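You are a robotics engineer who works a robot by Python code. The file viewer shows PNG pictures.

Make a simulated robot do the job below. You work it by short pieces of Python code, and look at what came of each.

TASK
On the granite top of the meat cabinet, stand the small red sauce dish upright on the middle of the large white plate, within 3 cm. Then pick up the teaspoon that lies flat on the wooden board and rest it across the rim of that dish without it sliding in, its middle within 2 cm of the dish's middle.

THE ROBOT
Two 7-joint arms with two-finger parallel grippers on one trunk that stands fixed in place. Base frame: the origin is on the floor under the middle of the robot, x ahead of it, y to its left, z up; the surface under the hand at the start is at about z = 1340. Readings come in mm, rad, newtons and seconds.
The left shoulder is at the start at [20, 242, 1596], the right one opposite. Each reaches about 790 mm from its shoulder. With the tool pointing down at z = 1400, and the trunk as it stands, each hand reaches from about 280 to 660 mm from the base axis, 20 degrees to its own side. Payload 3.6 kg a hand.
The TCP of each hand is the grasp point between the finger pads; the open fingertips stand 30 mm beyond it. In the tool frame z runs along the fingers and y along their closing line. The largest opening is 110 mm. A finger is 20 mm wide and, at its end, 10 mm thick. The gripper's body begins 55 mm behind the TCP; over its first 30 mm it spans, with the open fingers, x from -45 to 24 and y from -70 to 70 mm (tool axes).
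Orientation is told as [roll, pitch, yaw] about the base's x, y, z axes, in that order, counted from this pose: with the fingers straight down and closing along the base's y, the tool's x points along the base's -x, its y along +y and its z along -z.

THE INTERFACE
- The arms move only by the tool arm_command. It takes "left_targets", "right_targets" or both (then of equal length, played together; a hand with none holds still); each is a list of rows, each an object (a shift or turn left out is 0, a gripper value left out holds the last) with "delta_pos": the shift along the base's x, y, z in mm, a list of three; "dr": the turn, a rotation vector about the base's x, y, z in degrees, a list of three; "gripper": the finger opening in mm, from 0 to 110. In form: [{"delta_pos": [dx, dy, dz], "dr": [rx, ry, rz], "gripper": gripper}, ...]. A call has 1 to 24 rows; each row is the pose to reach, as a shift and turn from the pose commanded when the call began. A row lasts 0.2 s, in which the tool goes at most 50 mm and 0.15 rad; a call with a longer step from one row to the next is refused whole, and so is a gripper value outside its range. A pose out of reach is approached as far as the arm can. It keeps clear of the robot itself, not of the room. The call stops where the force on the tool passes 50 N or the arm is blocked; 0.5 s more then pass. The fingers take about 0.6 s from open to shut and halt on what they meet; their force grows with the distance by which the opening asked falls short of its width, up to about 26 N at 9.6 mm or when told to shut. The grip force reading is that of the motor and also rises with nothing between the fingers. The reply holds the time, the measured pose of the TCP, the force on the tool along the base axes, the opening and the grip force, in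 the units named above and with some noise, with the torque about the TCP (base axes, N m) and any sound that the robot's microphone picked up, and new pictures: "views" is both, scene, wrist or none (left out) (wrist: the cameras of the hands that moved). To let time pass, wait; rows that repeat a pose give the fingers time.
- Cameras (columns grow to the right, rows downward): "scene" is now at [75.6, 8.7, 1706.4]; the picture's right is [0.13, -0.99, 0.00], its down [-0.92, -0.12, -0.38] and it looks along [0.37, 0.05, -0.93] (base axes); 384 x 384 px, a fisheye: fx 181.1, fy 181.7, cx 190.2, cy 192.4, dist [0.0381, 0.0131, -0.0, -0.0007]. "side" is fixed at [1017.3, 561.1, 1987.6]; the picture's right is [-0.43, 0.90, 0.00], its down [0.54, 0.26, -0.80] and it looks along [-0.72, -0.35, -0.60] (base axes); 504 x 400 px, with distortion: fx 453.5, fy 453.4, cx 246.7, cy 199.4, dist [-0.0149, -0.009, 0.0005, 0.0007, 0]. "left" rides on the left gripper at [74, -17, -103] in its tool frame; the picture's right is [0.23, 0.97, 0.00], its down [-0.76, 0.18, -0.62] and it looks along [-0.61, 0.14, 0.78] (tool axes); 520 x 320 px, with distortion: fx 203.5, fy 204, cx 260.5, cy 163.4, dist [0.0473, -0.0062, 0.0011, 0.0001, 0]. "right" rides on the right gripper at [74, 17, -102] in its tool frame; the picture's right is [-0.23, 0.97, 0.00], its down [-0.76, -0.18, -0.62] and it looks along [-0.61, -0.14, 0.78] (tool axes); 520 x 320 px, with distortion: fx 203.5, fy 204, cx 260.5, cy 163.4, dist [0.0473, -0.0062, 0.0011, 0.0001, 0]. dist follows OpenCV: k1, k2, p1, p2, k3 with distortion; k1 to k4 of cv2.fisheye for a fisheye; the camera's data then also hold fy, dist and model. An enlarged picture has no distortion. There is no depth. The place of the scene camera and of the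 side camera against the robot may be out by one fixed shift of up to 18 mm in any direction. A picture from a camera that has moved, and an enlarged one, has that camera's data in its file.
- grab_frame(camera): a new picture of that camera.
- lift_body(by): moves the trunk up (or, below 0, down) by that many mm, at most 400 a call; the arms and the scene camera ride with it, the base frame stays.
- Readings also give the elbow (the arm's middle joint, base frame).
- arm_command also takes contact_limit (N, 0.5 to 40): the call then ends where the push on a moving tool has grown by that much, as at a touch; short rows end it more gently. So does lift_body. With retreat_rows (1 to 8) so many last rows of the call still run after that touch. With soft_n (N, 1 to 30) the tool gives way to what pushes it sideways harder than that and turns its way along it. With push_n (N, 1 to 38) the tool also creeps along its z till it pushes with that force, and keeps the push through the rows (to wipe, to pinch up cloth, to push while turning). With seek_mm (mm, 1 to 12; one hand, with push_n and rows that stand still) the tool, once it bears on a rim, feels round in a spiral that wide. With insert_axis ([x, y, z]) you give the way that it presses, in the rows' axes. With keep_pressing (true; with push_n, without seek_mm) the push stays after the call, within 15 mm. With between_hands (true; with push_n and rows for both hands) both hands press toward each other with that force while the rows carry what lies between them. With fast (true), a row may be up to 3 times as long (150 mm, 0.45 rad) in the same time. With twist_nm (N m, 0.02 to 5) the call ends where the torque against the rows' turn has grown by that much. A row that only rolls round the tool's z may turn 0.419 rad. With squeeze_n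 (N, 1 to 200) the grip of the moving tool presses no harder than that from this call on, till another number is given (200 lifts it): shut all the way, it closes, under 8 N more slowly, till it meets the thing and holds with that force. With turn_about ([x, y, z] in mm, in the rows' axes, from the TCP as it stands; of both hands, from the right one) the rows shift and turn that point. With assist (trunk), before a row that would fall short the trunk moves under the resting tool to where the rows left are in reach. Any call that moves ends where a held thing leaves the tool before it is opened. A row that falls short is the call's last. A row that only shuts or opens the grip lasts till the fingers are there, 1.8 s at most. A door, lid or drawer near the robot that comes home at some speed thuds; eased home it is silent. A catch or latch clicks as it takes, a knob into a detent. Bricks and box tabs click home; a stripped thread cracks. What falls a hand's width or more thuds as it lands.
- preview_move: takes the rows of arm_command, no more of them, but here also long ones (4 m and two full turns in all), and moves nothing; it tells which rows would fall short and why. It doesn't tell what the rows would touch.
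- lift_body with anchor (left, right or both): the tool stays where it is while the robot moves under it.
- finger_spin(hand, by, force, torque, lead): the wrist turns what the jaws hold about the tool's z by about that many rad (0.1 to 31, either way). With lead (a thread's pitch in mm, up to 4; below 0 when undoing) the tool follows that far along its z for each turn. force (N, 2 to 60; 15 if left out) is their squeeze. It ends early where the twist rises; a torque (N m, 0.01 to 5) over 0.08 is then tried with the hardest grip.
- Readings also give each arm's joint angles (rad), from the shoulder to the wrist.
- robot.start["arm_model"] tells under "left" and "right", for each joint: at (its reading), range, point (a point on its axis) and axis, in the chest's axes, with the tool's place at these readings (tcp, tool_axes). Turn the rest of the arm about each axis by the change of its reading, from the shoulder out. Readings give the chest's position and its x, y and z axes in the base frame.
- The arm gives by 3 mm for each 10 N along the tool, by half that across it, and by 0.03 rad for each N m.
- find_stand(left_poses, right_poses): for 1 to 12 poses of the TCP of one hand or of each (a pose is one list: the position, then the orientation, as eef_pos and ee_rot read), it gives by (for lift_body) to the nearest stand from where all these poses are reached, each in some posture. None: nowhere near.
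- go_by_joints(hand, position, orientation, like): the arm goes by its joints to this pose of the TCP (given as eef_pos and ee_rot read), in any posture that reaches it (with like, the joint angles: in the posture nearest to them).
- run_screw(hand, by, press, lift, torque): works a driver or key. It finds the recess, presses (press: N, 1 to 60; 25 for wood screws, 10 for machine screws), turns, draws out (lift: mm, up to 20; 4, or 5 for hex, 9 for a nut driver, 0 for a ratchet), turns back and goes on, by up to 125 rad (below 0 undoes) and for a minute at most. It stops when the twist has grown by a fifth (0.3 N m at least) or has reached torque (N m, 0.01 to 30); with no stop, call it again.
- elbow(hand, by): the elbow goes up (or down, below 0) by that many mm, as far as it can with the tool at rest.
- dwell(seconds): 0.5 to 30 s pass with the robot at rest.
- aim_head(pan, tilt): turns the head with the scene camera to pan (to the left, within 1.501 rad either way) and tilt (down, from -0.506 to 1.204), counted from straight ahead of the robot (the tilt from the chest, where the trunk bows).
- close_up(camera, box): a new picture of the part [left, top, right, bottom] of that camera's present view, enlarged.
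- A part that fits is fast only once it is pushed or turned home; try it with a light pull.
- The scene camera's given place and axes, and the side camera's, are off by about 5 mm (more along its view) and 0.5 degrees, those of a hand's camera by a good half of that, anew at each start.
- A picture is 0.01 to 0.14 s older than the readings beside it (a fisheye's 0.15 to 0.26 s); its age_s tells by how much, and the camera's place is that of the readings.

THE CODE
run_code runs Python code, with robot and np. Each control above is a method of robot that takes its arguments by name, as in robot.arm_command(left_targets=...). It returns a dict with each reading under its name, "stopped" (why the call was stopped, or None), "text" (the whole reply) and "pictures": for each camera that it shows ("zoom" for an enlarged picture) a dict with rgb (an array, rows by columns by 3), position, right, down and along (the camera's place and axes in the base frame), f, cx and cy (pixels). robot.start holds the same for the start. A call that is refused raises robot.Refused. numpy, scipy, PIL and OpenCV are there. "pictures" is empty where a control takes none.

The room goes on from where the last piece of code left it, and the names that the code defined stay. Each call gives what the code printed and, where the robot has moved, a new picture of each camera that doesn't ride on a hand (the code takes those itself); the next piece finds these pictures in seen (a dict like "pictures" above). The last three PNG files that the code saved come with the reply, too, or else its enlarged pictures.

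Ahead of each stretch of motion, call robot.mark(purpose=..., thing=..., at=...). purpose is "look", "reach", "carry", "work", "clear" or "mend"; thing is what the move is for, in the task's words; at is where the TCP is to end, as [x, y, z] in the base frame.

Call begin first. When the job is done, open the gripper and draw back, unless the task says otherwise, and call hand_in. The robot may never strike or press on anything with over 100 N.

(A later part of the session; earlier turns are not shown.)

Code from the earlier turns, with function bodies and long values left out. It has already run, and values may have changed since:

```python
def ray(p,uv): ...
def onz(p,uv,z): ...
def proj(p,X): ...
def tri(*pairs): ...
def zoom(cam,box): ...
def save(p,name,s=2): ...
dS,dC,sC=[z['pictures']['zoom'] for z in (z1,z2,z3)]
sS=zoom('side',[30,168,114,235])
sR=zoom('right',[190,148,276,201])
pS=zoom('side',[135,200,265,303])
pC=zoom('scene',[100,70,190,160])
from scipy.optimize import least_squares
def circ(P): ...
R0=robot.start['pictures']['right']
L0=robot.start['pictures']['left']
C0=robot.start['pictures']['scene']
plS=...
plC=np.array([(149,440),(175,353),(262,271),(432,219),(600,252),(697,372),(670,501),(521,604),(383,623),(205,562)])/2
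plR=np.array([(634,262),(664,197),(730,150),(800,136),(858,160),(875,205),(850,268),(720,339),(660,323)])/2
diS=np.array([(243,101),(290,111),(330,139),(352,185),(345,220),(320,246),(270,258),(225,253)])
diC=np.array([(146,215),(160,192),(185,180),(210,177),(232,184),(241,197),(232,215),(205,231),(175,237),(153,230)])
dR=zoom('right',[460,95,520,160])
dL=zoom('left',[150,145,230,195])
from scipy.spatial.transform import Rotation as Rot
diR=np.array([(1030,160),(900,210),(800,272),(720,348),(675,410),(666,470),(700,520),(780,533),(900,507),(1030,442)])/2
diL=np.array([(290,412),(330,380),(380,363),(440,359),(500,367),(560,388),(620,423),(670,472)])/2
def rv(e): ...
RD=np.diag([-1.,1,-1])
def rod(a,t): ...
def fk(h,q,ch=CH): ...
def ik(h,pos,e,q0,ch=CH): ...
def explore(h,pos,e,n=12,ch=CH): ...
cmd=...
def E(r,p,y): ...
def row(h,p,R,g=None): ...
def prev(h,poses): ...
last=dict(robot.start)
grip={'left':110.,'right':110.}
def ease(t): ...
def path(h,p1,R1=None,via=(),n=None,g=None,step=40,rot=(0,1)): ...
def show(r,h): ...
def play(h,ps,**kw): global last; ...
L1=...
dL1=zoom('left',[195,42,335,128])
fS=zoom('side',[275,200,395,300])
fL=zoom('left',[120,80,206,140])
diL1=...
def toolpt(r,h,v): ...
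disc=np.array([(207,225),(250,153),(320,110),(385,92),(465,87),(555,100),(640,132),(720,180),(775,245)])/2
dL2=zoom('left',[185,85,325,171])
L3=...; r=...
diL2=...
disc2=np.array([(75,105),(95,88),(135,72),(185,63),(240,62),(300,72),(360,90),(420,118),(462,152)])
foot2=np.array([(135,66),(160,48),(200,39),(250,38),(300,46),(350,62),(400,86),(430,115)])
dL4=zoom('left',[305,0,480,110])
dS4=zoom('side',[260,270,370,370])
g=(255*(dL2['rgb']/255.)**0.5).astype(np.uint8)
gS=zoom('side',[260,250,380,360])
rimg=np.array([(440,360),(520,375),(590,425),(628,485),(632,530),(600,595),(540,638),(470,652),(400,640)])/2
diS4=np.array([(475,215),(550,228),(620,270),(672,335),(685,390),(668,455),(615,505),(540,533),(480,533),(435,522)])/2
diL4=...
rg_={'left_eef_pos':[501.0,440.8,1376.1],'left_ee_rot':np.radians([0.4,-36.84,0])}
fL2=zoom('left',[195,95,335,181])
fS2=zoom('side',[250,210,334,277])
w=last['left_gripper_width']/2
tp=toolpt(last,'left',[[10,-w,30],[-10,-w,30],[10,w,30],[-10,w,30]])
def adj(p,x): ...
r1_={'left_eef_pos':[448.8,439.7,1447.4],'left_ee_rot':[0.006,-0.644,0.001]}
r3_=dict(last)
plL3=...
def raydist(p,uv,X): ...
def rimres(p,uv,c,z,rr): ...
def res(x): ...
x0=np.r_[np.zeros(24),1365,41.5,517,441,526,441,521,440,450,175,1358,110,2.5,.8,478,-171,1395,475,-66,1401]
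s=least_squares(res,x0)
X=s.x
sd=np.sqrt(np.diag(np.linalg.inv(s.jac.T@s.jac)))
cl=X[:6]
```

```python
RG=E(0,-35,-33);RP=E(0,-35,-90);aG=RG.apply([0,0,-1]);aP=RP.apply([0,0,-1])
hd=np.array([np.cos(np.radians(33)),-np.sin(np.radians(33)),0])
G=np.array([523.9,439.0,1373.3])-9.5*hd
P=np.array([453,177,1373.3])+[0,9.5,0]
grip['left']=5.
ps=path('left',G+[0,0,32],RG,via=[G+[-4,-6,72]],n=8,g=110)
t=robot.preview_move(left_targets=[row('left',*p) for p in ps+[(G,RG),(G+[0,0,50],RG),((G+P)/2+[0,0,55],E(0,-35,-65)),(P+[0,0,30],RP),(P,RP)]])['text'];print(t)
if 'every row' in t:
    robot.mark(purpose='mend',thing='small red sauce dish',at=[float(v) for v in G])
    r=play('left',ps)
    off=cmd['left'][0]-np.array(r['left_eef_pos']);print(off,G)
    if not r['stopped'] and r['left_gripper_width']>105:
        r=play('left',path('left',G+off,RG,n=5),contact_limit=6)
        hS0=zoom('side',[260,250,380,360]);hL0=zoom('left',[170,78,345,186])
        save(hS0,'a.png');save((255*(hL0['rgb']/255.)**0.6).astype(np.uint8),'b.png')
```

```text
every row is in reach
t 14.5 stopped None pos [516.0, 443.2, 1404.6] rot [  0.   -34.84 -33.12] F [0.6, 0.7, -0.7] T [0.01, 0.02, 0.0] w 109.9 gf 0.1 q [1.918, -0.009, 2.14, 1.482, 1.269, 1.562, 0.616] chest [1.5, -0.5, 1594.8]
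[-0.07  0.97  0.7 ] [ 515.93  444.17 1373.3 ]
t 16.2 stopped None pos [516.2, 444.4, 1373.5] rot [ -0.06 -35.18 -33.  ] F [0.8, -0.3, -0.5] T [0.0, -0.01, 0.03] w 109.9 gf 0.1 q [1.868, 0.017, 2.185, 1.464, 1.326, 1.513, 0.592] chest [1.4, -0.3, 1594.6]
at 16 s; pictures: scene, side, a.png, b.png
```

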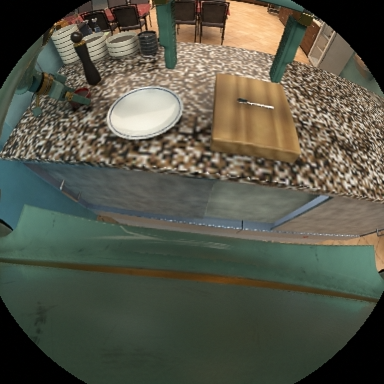

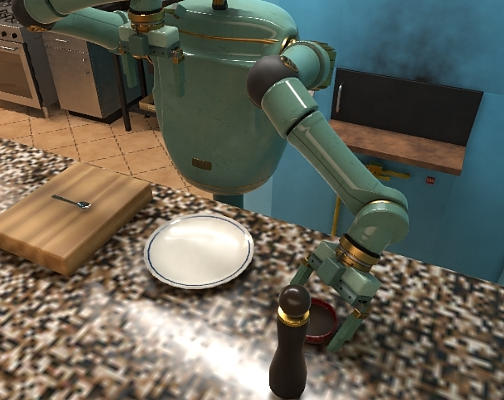

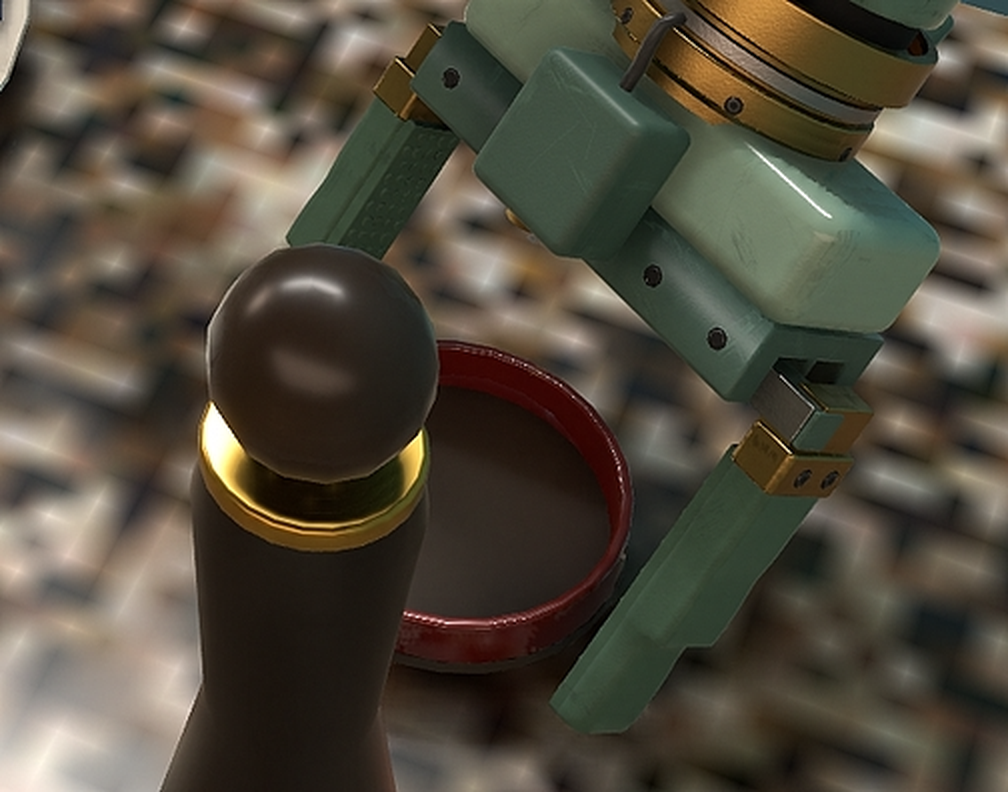

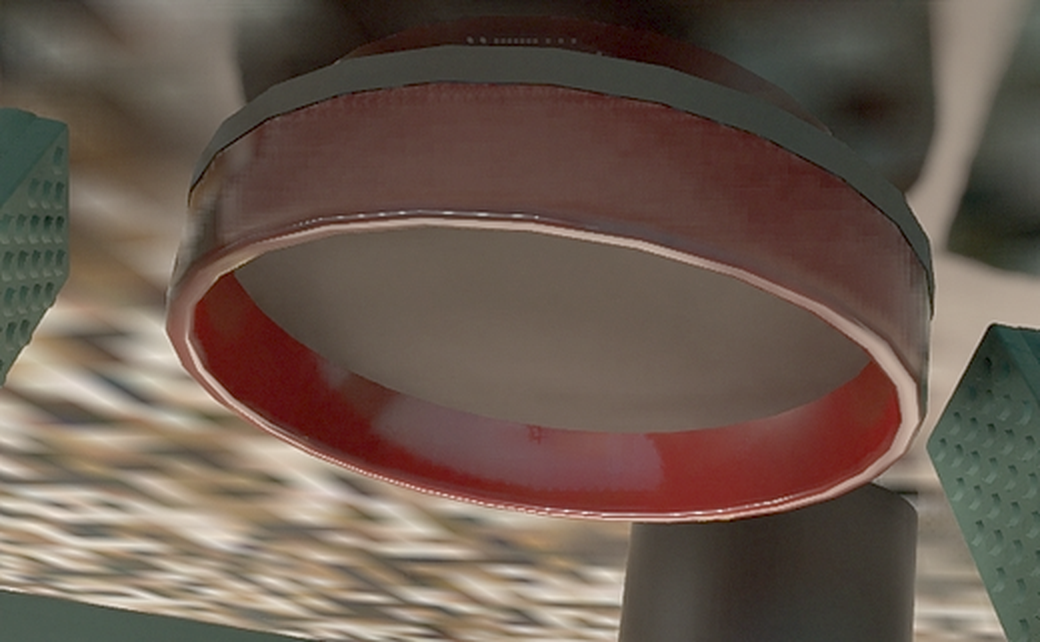

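```python
r=play('left',[(cmd['left'][0],cmd['left'][1],0)],squeeze_n=18)
hS1=zoom('side',[260,250,380,360]);hL1=zoom('left',[170,78,345,186])
save(hS1,'a.png');save((255*(hL1['rgb']/255.)**0.6).astype(np.uint8),'b.png')
```

```text
t 17.4 stopped None pos [515.8, 444.6, 1373.6] rot [ -0.06 -35.01 -33.12] F [-0.3, -0.4, -0.1] T [-0.02, 0.0, -0.03] w 81.3 gf 15.9 q [1.866, 0.019, 2.185, 1.463, 1.325, 1.515, 0.592] chest [1.0, -0.5, 1594.6]
at 17 s; pictures: scene, side, a.png, b.png
```

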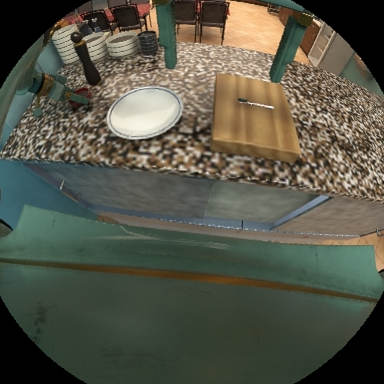

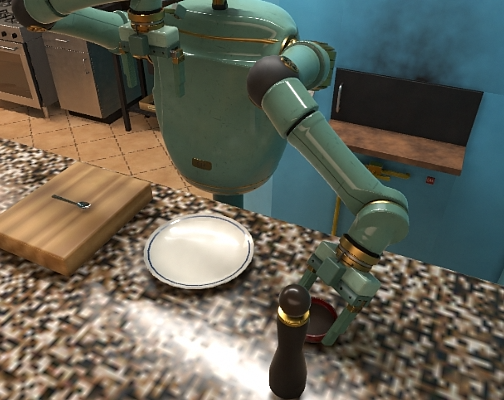

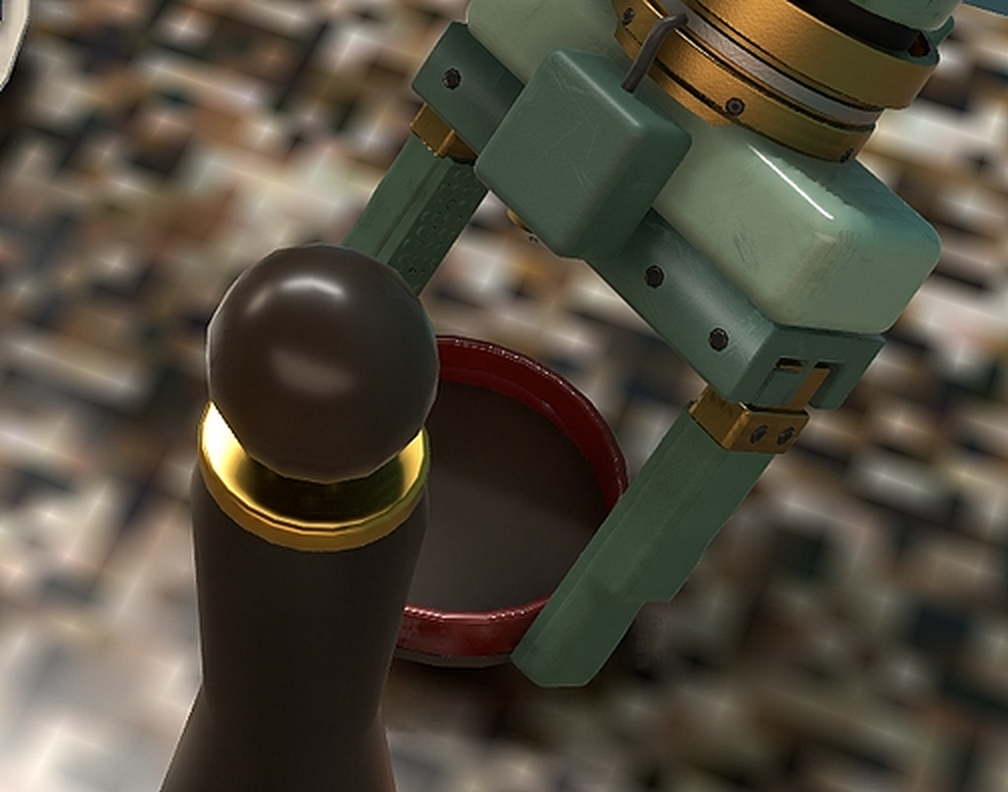

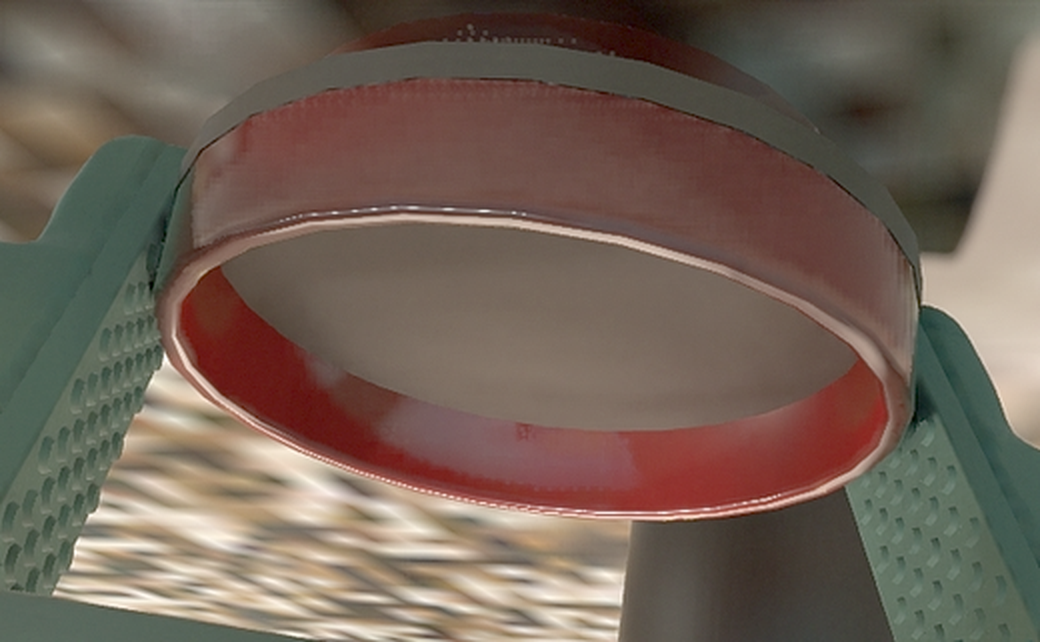

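```python
robot.mark(purpose='carry',thing='small red sauce dish',at=[float(v) for v in P+[0,0,6]])
r=play('left',path('left',cmd['left'][0]+[-1,-3,18],RG,n=4))
hL2=zoom('left',[170,78,345,186])
def redm(p):
    a=p['rgb'].astype(float)+2;return (a[...,0]>2.0*a[...,1])&(a[...,0]>25)
m1,m2=redm(hL1),redm(hL2);iou=(m1&m2).sum()/(m1|m2).sum();print('iou',iou)
if not r['stopped'] and iou>0.6 and r['left_gripper_width']>79.5:
    ps=path('left',P+[0,0,22],RP,via=[G+[-12,-40,60],P+[8,70,62]],n=16)
    t=robot.preview_move(left_targets=[row('left',*p) for p in ps+[(P,RP)]])['text'];print(t)
    if 'every row' in t:
        r=play('left',ps,views='wrist');L5=r['pictures']['left'];save(L5,'a.png')
        pS5=zoom('side',[135,200,265,303]);save(pS5,'b.png')
hL3=zoom('left',[170,78,345,186])
save((255*(np.vstack([hL1['rgb'],hL2['rgb'],hL3['rgb']])/255.)**0.6).astype(np.uint8),'c.png',1)
```

```text
t 18.4 stopped None pos [514.4, 440.6, 1390.2] rot [ -0.06 -35.01 -33.12] F [-0.3, -0.5, -0.4] T [0.01, 0.02, 0.01] w 81.3 gf 16.7 q [1.902, -0.002, 2.168, 1.491, 1.295, 1.534, 0.6] chest [1.6, -0.2, 1594.6]
iou 0.6199434120975759
every row is in reach
t 22.0 stopped None pos [453.5, 185.2, 1394.8] rot [ -0.06 -34.95 -90.01] F [0.6, 0.0, -0.1] T [0.02, -0.01, 0.0] w 81.3 gf 16.7 q [2.119, -0.387, 2.541, 1.712, 0.932, 1.627, 0.042] chest [1.5, -0.4, 1594.7]
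at 22 s; pictures: scene, side, a.png, b.png, c.png
```

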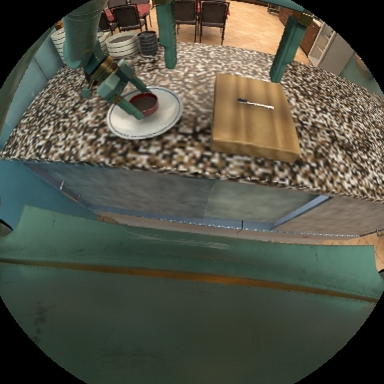

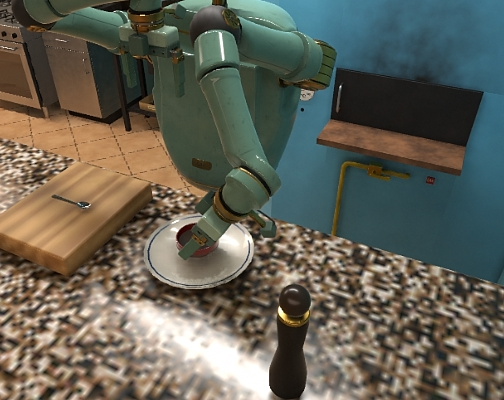

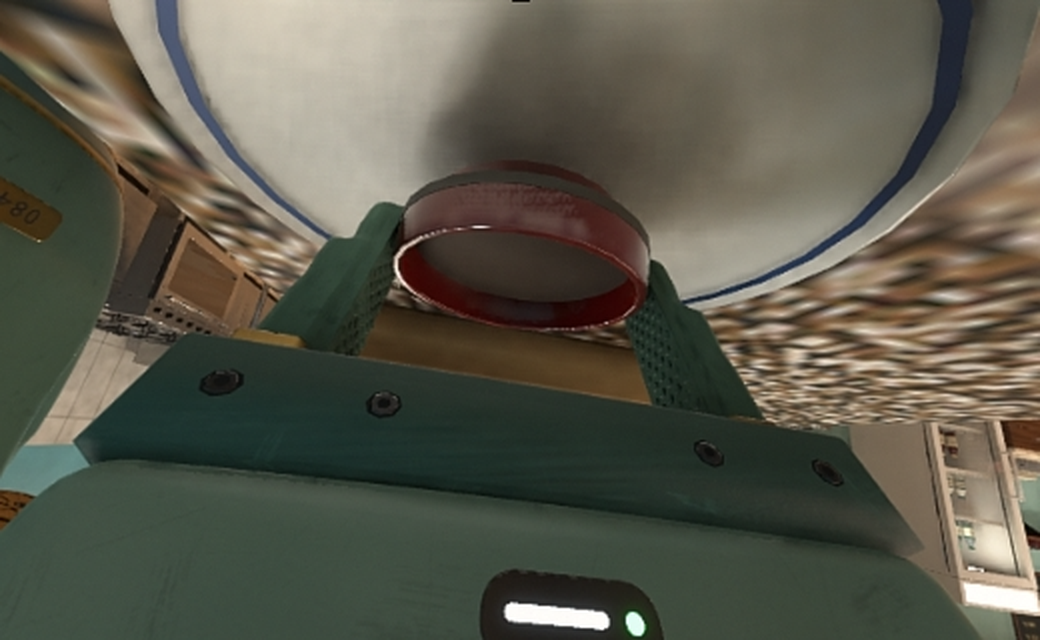

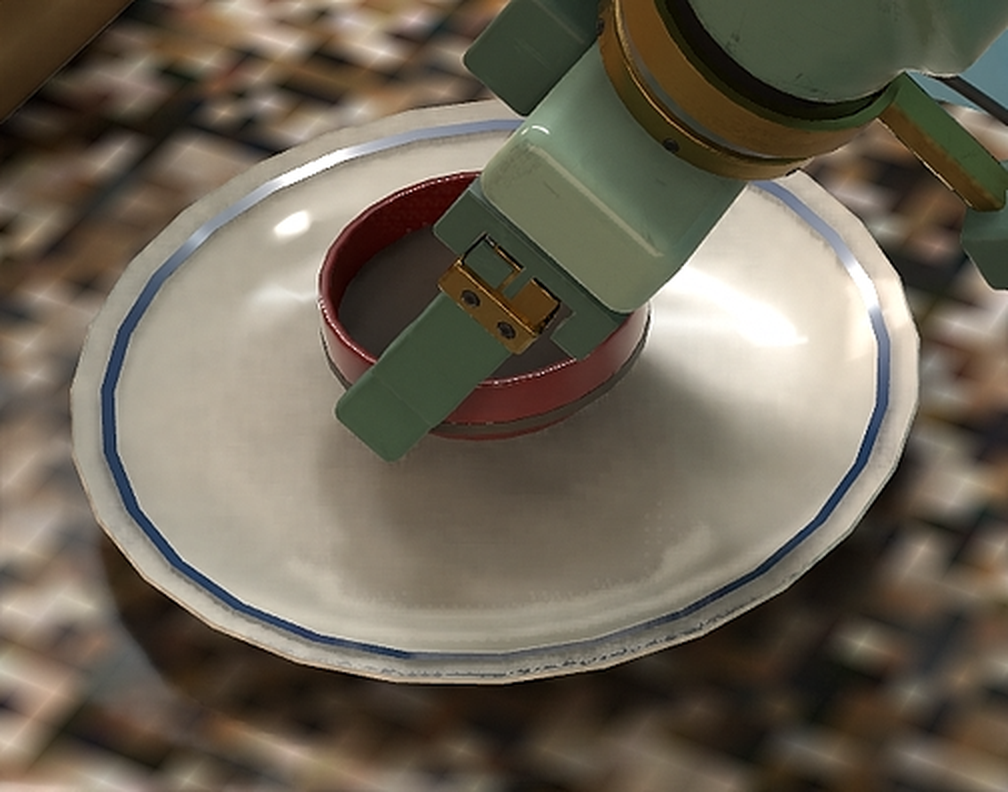

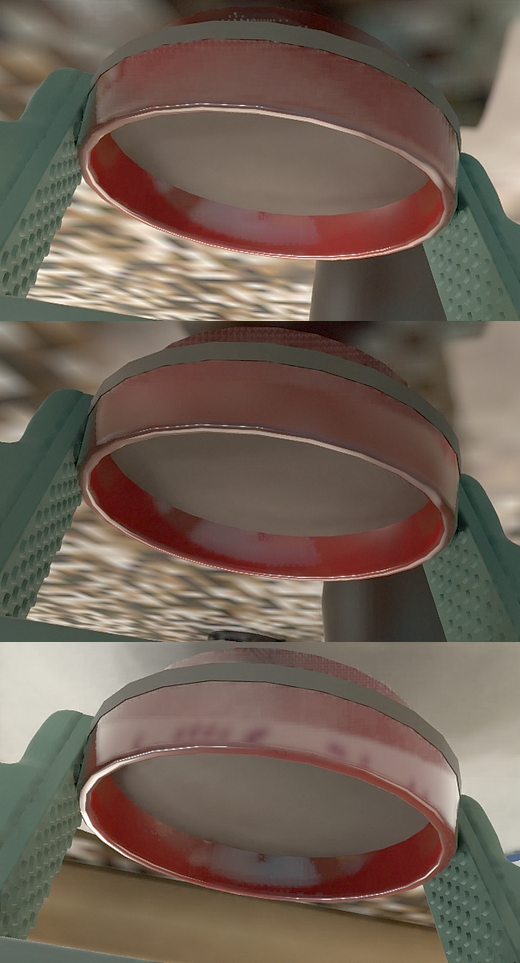

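```python
plL5=np.array([(109,3),(130,55),(165,115),(215,170),(270,215),(720,305),(800,281),(880,237),(950,178),(1000,100),(1030,35)])/2
print('plate',circ(onz(adj(L5,cl),plL5,1358.5)))
p0=cmd['left'][0].copy()
r=play('left',[(p0+[0,0,-d],RP) for d in (4,8,11,13,15,17,19,21,23)],contact_limit=3);print(r['text'][-300:])
save(zoom('side',[160,205,244,272]),'a.png')
```

```text
plate [452.73 174.58 110.59   0.43]
t 24.1 stopped stopped in row 8 (left hand): the force on the tool changed by as much as was asked; the commanded pose now lies on the row's line, as far along as the tool got pos [453.2, 186.1, 1378.1] rot [ -0.06 -34.95 -89.95] F [0.1, -0.1, -1.8] T [0.01, 0.04, 0.0] w 81.3 gf 16.4 q [2.079, -0.382, 2.543, 1.705, 0.965, 1.606, 0.028] chest [1.5, -0.4, 1594.7]
 position: [1.5, -0.4, 1594.7]
chest axes: [[1.0, 0.0, -0.0014], [0.0, 1.0, -0.0001], [0.0014, 0.0001, 1.0]]
head pan, tilt: [0.129, 1.185]
stopped in row 8 (left hand): the force on the tool changed by as much as was asked; the commanded pose now lies on the row's line, as far along as the tool got
at 24 s; pictures: scene, side, a.png
```

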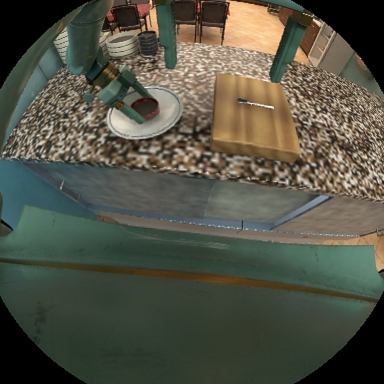

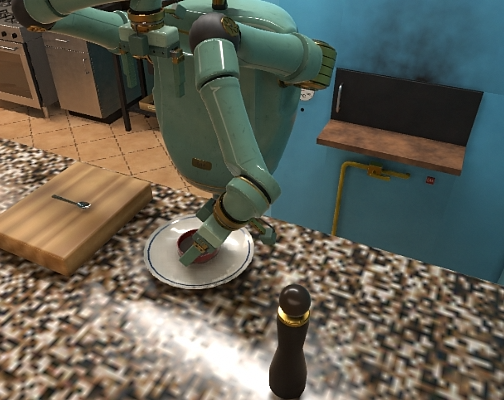

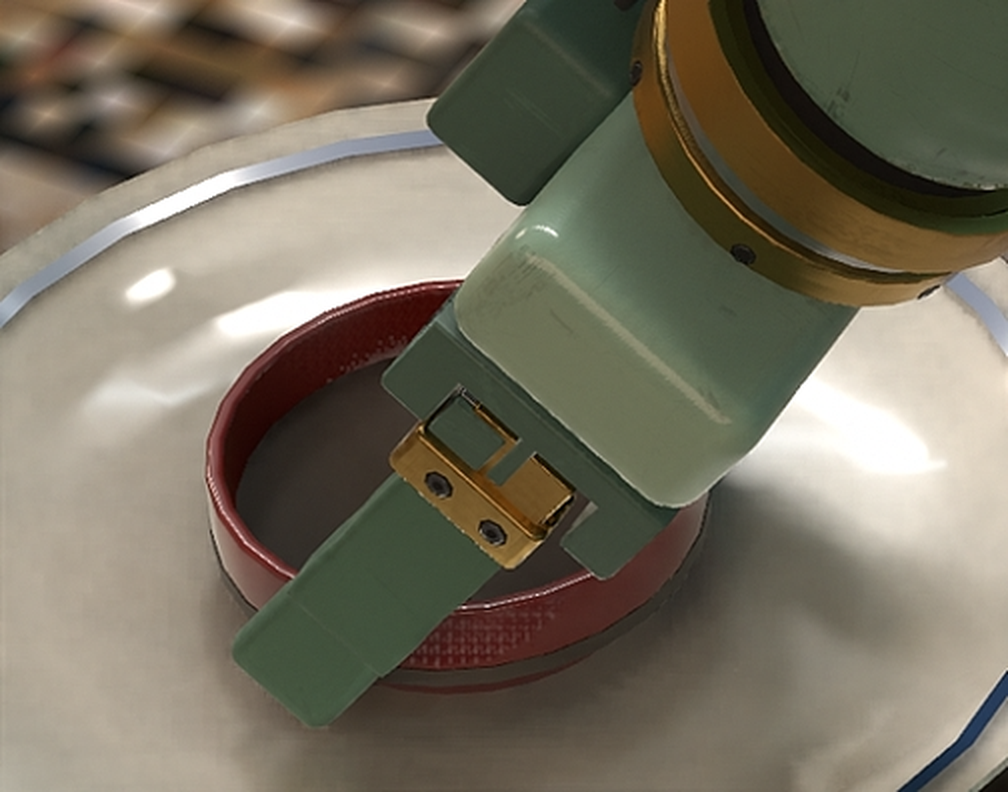

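```python
p0=cmd['left'][0].copy();home=np.array([410,350,1480.])
robot.mark(purpose='clear',thing='small red sauce dish',at=[float(v) for v in home])
ps=[(p0,cmd['left'][1],104)]+path('left',home,E(0,-35,-80),via=[p0+[0,35,75]],n=11,rot=(0.4,1))
t=robot.preview_move(left_targets=[row('left',*p) for p in ps])['text'];print(t)
if 'every row' in t:
    r=play('left',ps,views='wrist');L6=r['pictures']['left'];save(L6,'a.png')
    pS6=zoom('side',[135,200,265,303]);save(pS6,'b.png')
    pC6=zoom('scene',[100,70,190,160]);save(pC6,'c.png')
```

```text
every row is in reach
t 27.1 stopped None pos [409.5, 350.0, 1480.7] rot [ -0.11 -34.84 -80.04] F [-0.2, -0.6, -0.5] T [0.03, -0.01, 0.02] w 103.3 gf 0.0 q [2.272, -0.087, 2.279, 1.749, 0.588, 1.82, -0.101] chest [1.2, -0.1, 1594.9]
at 27 s; pictures: scene, side, a.png, b.png, c.png
```

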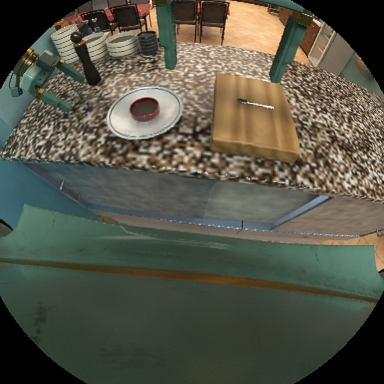

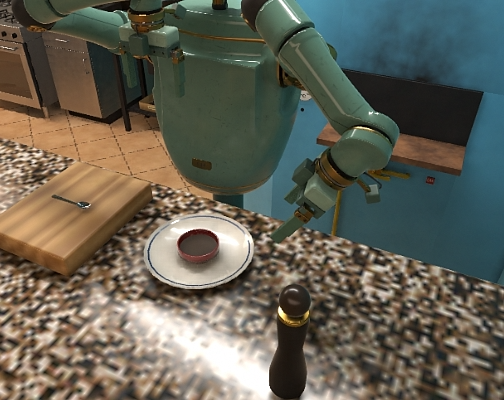

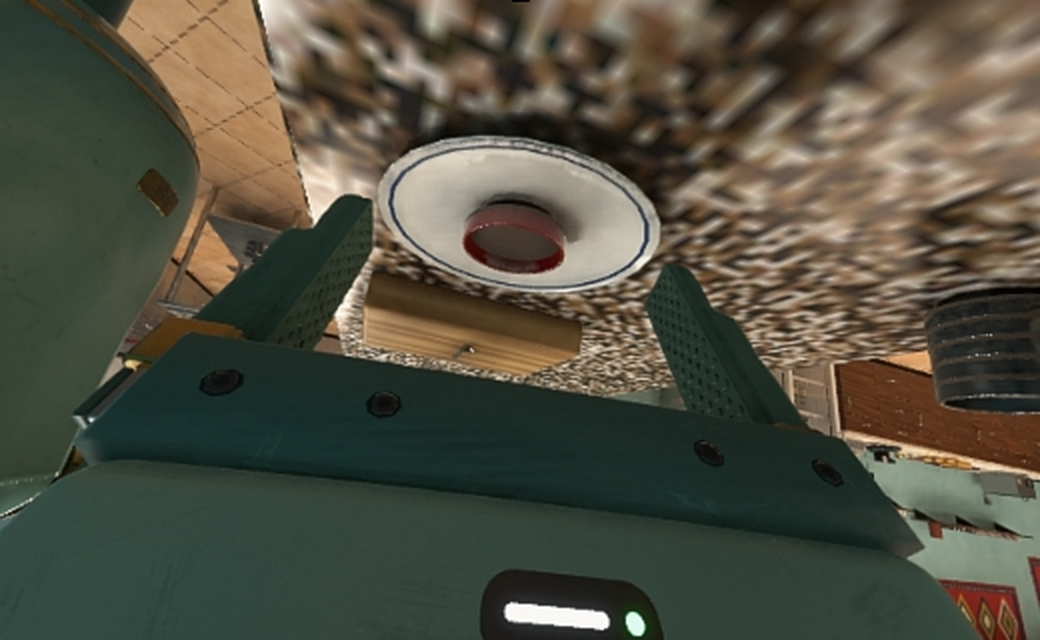

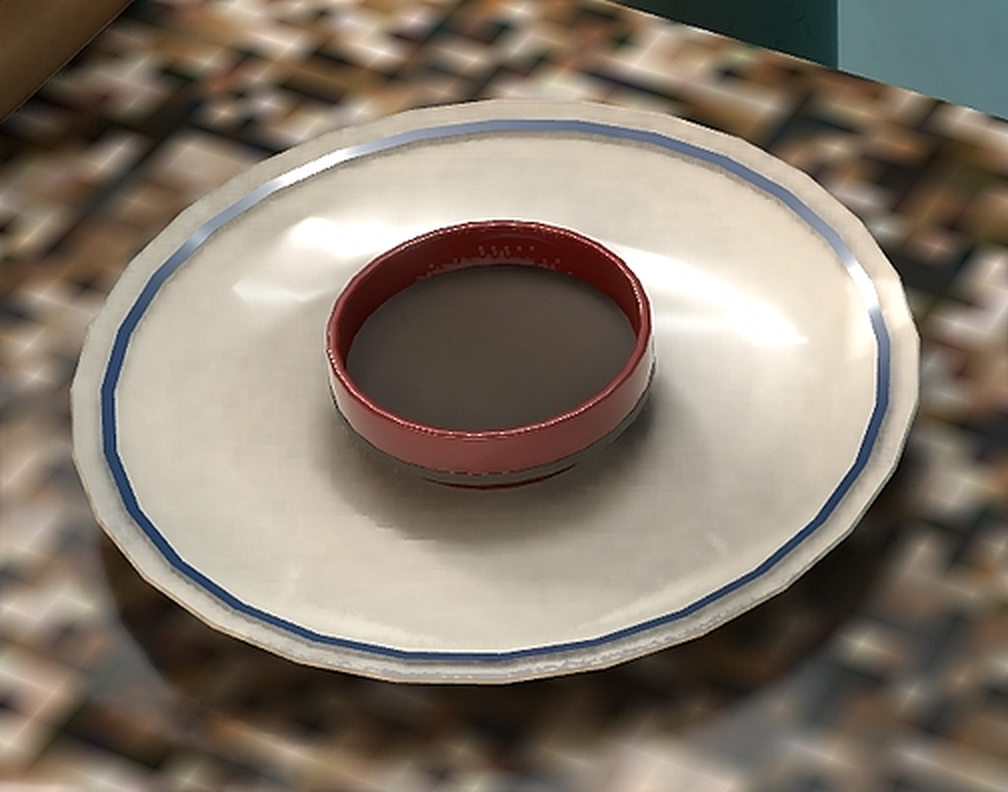

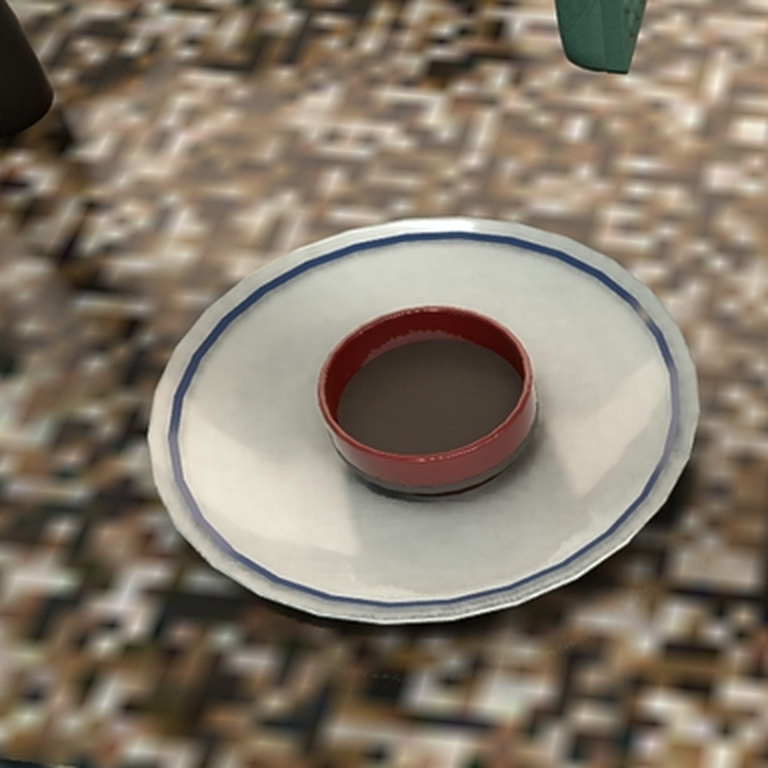

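```python
cs,cr,cc=X[6:12],X[12:18],X[18:24]
diS6=np.array([(328,340),(345,288),(400,245),(490,220),(570,232),(630,268),(653,325),(635,372),(580,415),(480,439),(400,422),(345,385)])/2
diC6=np.array([(318,390),(335,348),(380,316),(435,306),(490,317),(525,347),(535,380),(515,422),(470,452),(410,462),(355,447),(326,420)])/2
print(circ(onz(adj(pS6,cs),diS6,1370)),circ(onz(adj(pS6,cs),plS,1358.5)))
print(circ(onz(adj(pC6,cc),diC6,1370)),circ(onz(adj(pC6,cc),plC,1358.5)))
for lean in (8,10,11,12,14):
  for y1 in (-90,-110,-125,-140):
    Ra=E(0,lean,-88.5);Rb=E(0,lean,y1);a=Ra.apply([0,0,-1]);b=Rb.apply([0,0,-1])
    Gs=np.array([479,-116,1393])-30*a;Ps=np.array([453.5,177,1372])-30*b+8*E(0,0,y1).apply([-1,0,0])
    print(lean,y1,prev('right',[(Gs-70*a,Ra),(Gs,Ra),(Gs+[0,0,40],Ra),((Gs+Ps)/2+[0,0,50],E(0,lean,(y1-90)/2)),(Ps+[0,0,30],Rb),(Ps,Rb)])[:150])
```

```text
[452.84 176.1   41.46   0.42] [454.03 178.08 109.63   0.6 ]
[452.9  175.22  41.92   0.2 ] [453.85 177.67 109.55   0.47]
8 -90 every row is in reach
8 -110 every row is in reach
8 -125 every row is in reach
8 -140 every row is in reach
10 -90 every row is in reach
10 -110 every row is in reach
10 -125 every row is in reach
10 -140 every row is in reach
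11 -90 every row is in reach
11 -110 every row is in reach
11 -125 every row is in reach
11 -140 every row is in reach
12 -90 every row is in reach
12 -110 every row is in reach
12 -125 every row is in reach
12 -140 every row is in reach
14 -90 every row is in reach
14 -110 every row is in reach
14 -125 every row is in reach
14 -140 every row is in reach
at 27 s; pictures: scene, side
```

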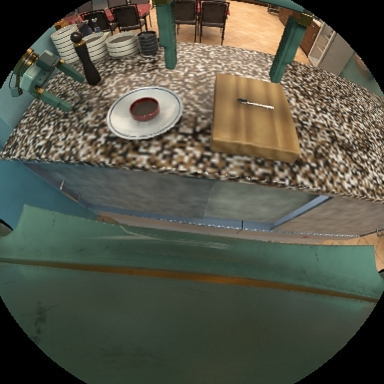

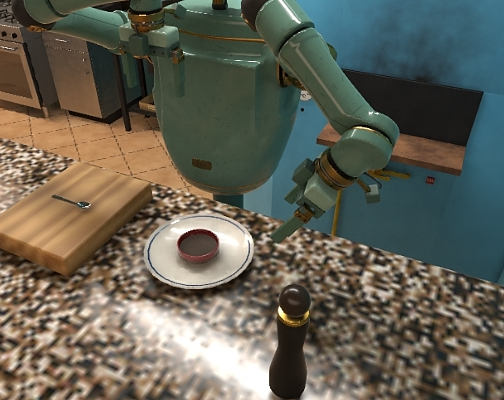

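```python
from scipy.optimize import minimize
def margin(pos,Rt):
    Rm=Rt.as_matrix()@RD;q0=np.array([1.6,-0.3,-1.6,0.8,-1.9,1.5,-0.8])
    def f(q):
        p,R,_=fk('right',q);return np.r_[p-pos,200*Rot.from_matrix(R@Rm.T).as_rotvec(),2*(q[1]-0.5)]
    s=least_squares(f,q0);return s.x,np.linalg.norm(s.fun[:6])
for lean in (5,8,10,12):
  for y1 in (-90,-110,-130):
    Rb=E(0,lean,y1);b=Rb.apply([0,0,-1]);Ps=np.array([453,176,1372])-30*b+8*E(0,0,y1).apply([-1,0,0])
    print(lean,y1,*margin(Ps,Rb))
```

```text
5 -90 [ 1.56 -0.49 -1.57  0.54 -2.1   1.8  -1.1 ] 0.05136464844941431
5 -110 [ 1.56 -0.48 -1.57  0.58 -2.12  1.78 -0.72] 0.04538305319027467
5 -130 [ 1.56 -0.48 -1.57  0.6  -2.15  1.79 -0.35] 0.043348211121391235
8 -90 [ 1.56 -0.42 -1.57  0.67 -2.05  1.73 -1.02] 0.03536561433740962
8 -110 [ 1.56 -0.4  -1.57  0.73 -2.09  1.71 -0.62] 0.03083432028708952
8 -130 [ 1.56 -0.4  -1.57  0.76 -2.15  1.72 -0.24] 0.029480331886997276
10 -90 [ 1.55 -0.38 -1.57  0.73 -2.02  1.69 -0.98] 0.029845277654447947
10 -110 [ 1.55 -0.36 -1.57  0.81 -2.08  1.67 -0.56] 0.02591004105971057
10 -130 [ 1.55 -0.36 -1.57  0.84 -2.15  1.68 -0.18] 0.02484611996419562
12 -90 [ 1.55 -0.34 -1.57  0.79 -1.99  1.64 -0.94] 0.025979726257175036
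12 -110 [ 1.55 -0.32 -1.57  0.88 -2.07  1.62 -0.51] 0.02248689379476416
12 -130 [ 1.55 -0.32 -1.57  0.92 -2.16  1.64 -0.12] 0.021653169488372998
at 27 s; pictures: none, as the robot has not moved
```

```python
Ra=E(0,10,-88.5);a=Ra.apply([0,0,-1])
Gs=np.array([479,-116,1393])-30*a
pre=Gs+[0,0,38]
ps=path('right',pre,Ra,via=[pre+[-20,0,110]],g=34,n=19)
t=robot.preview_move(right_targets=[row('right',*p) for p in ps+[(Gs,Ra)]])['text'];print(t)
if 'every row' in t:
    robot.mark(purpose='reach',thing='teaspoon',at=[float(v) for v in Gs])
    r=play('right',ps,views='wrist');R1=r['pictures']['right'];rr1=dict(r)
    sR1=zoom('right',[150,10,380,170]);save((255*(sR1['rgb']/255.)**0.7).astype(np.uint8),'a.png')
    sS1=zoom('side',[30,155,114,222]);save(sS1,'b.png')
    sC1=zoom('scene',[225,66,289,130]);save(sC1,'c.png',3)
```

```text
every row is in reach
t 32.0 stopped None pos [478.8, -120.7, 1462.2] rot [ -0.11   9.97 -88.81] F [-0.3, -0.1, -0.2] T [-0.03, 0.01, 0.0] w 34.4 gf 0.0 q [1.539, 0.538, -1.351, 1.552, -2.166, 1.995, -1.234] chest [1.0, 0.7, 1594.2]
at 32 s; pictures: scene, side, a.png, b.png, c.png
```

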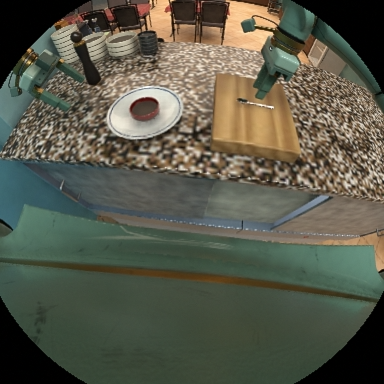

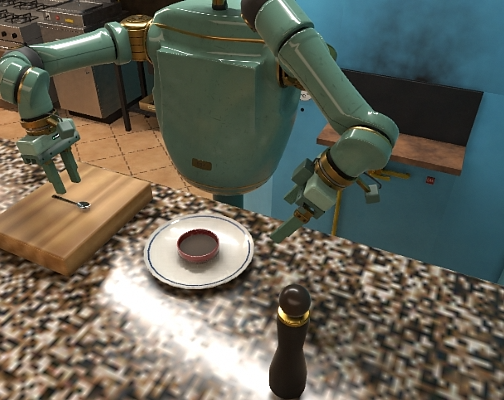

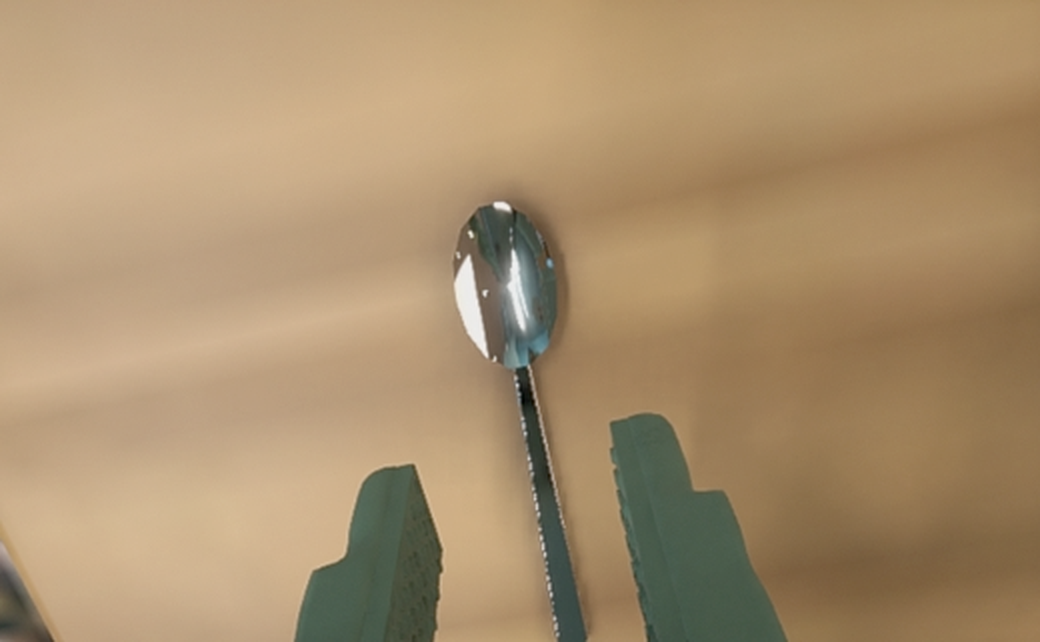

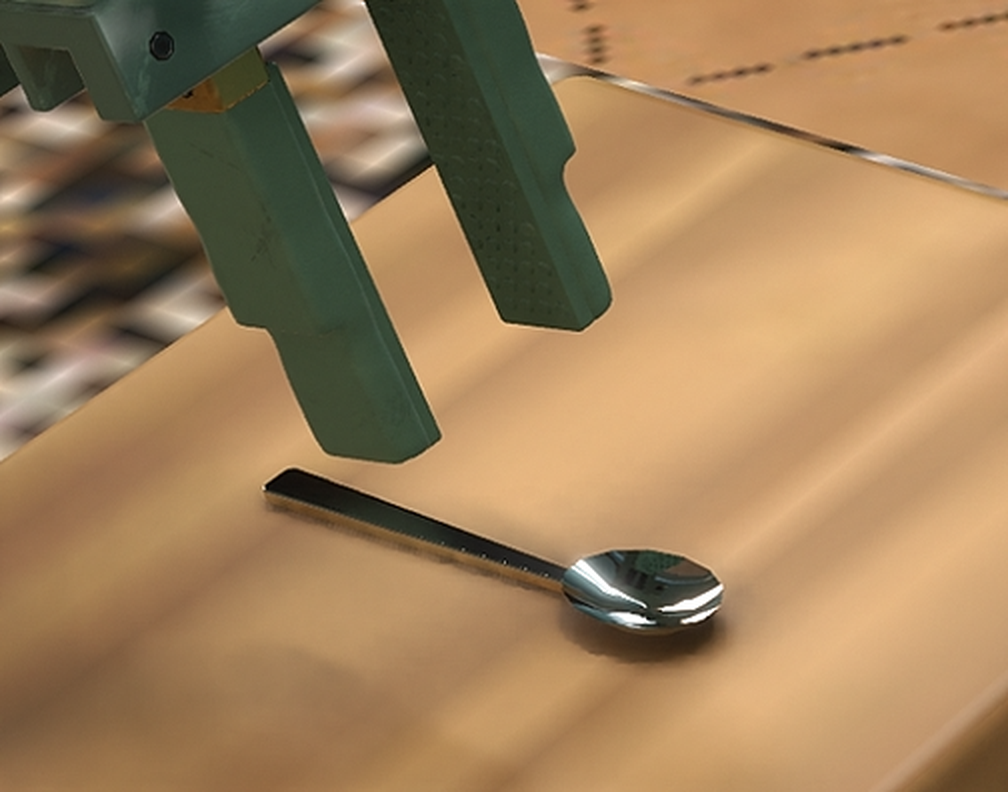

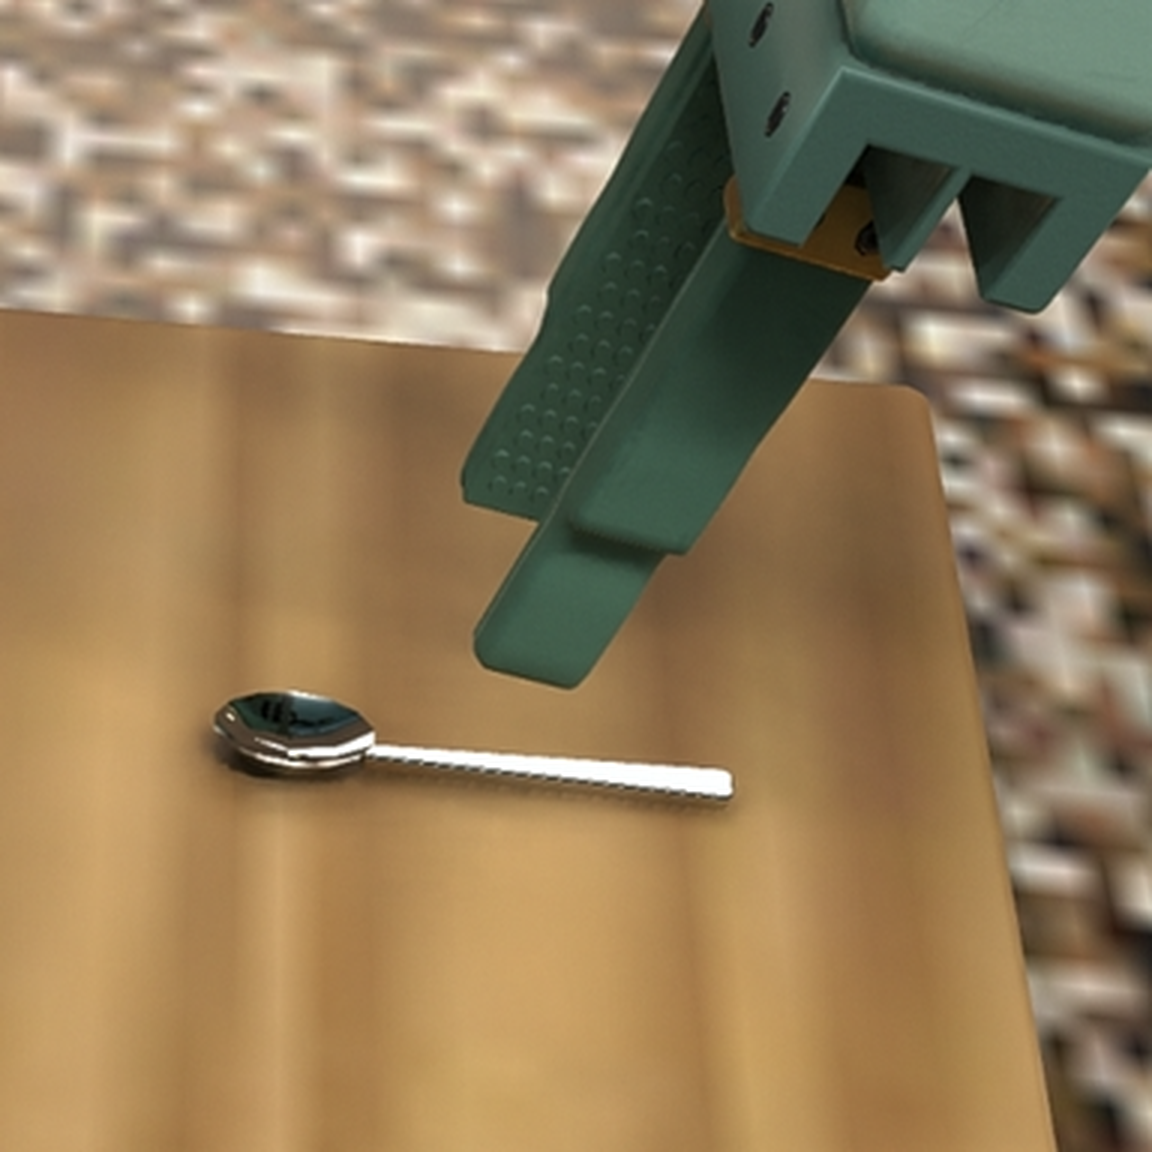

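```python
sR2=zoom('right',[190,100,360,205]);save((255*(sR2['rgb']/255.)**0.7).astype(np.uint8),'a.png')
w=34.4/2+.9
tp=toolpt(rr1,'right',[[10,-w,30],[-10,-w,30],[10,w,30],[-10,w,30]]);print(tp)
print(proj(adj(sR1,cr),tp)*2,proj(adj(sS1,cs),tp)*2,proj(adj(sC1,cc),tp)*3,sep='\n')
sL=zoom('left',[200,155,265,195]);save(sL,'b.png')
```

```text
[[ 460.33 -106.04 1434.42]
 [ 460.74 -125.74 1430.96]
 [ 496.52 -105.28 1434.35]
 [ 496.93 -124.97 1430.89]]
[[408.2  447.43]
 [438.5  539.71]
 [611.8  405.03]
 [627.02 503.66]]
[[581.66 327.43]
 [500.09 317.62]
 [438.8  436.58]
 [356.26 425.48]]
[[479.06 631.61]
 [581.58 658.36]
 [469.3  497.24]
 [568.34 523.92]]
at 32 s; pictures: a.png, b.png
```

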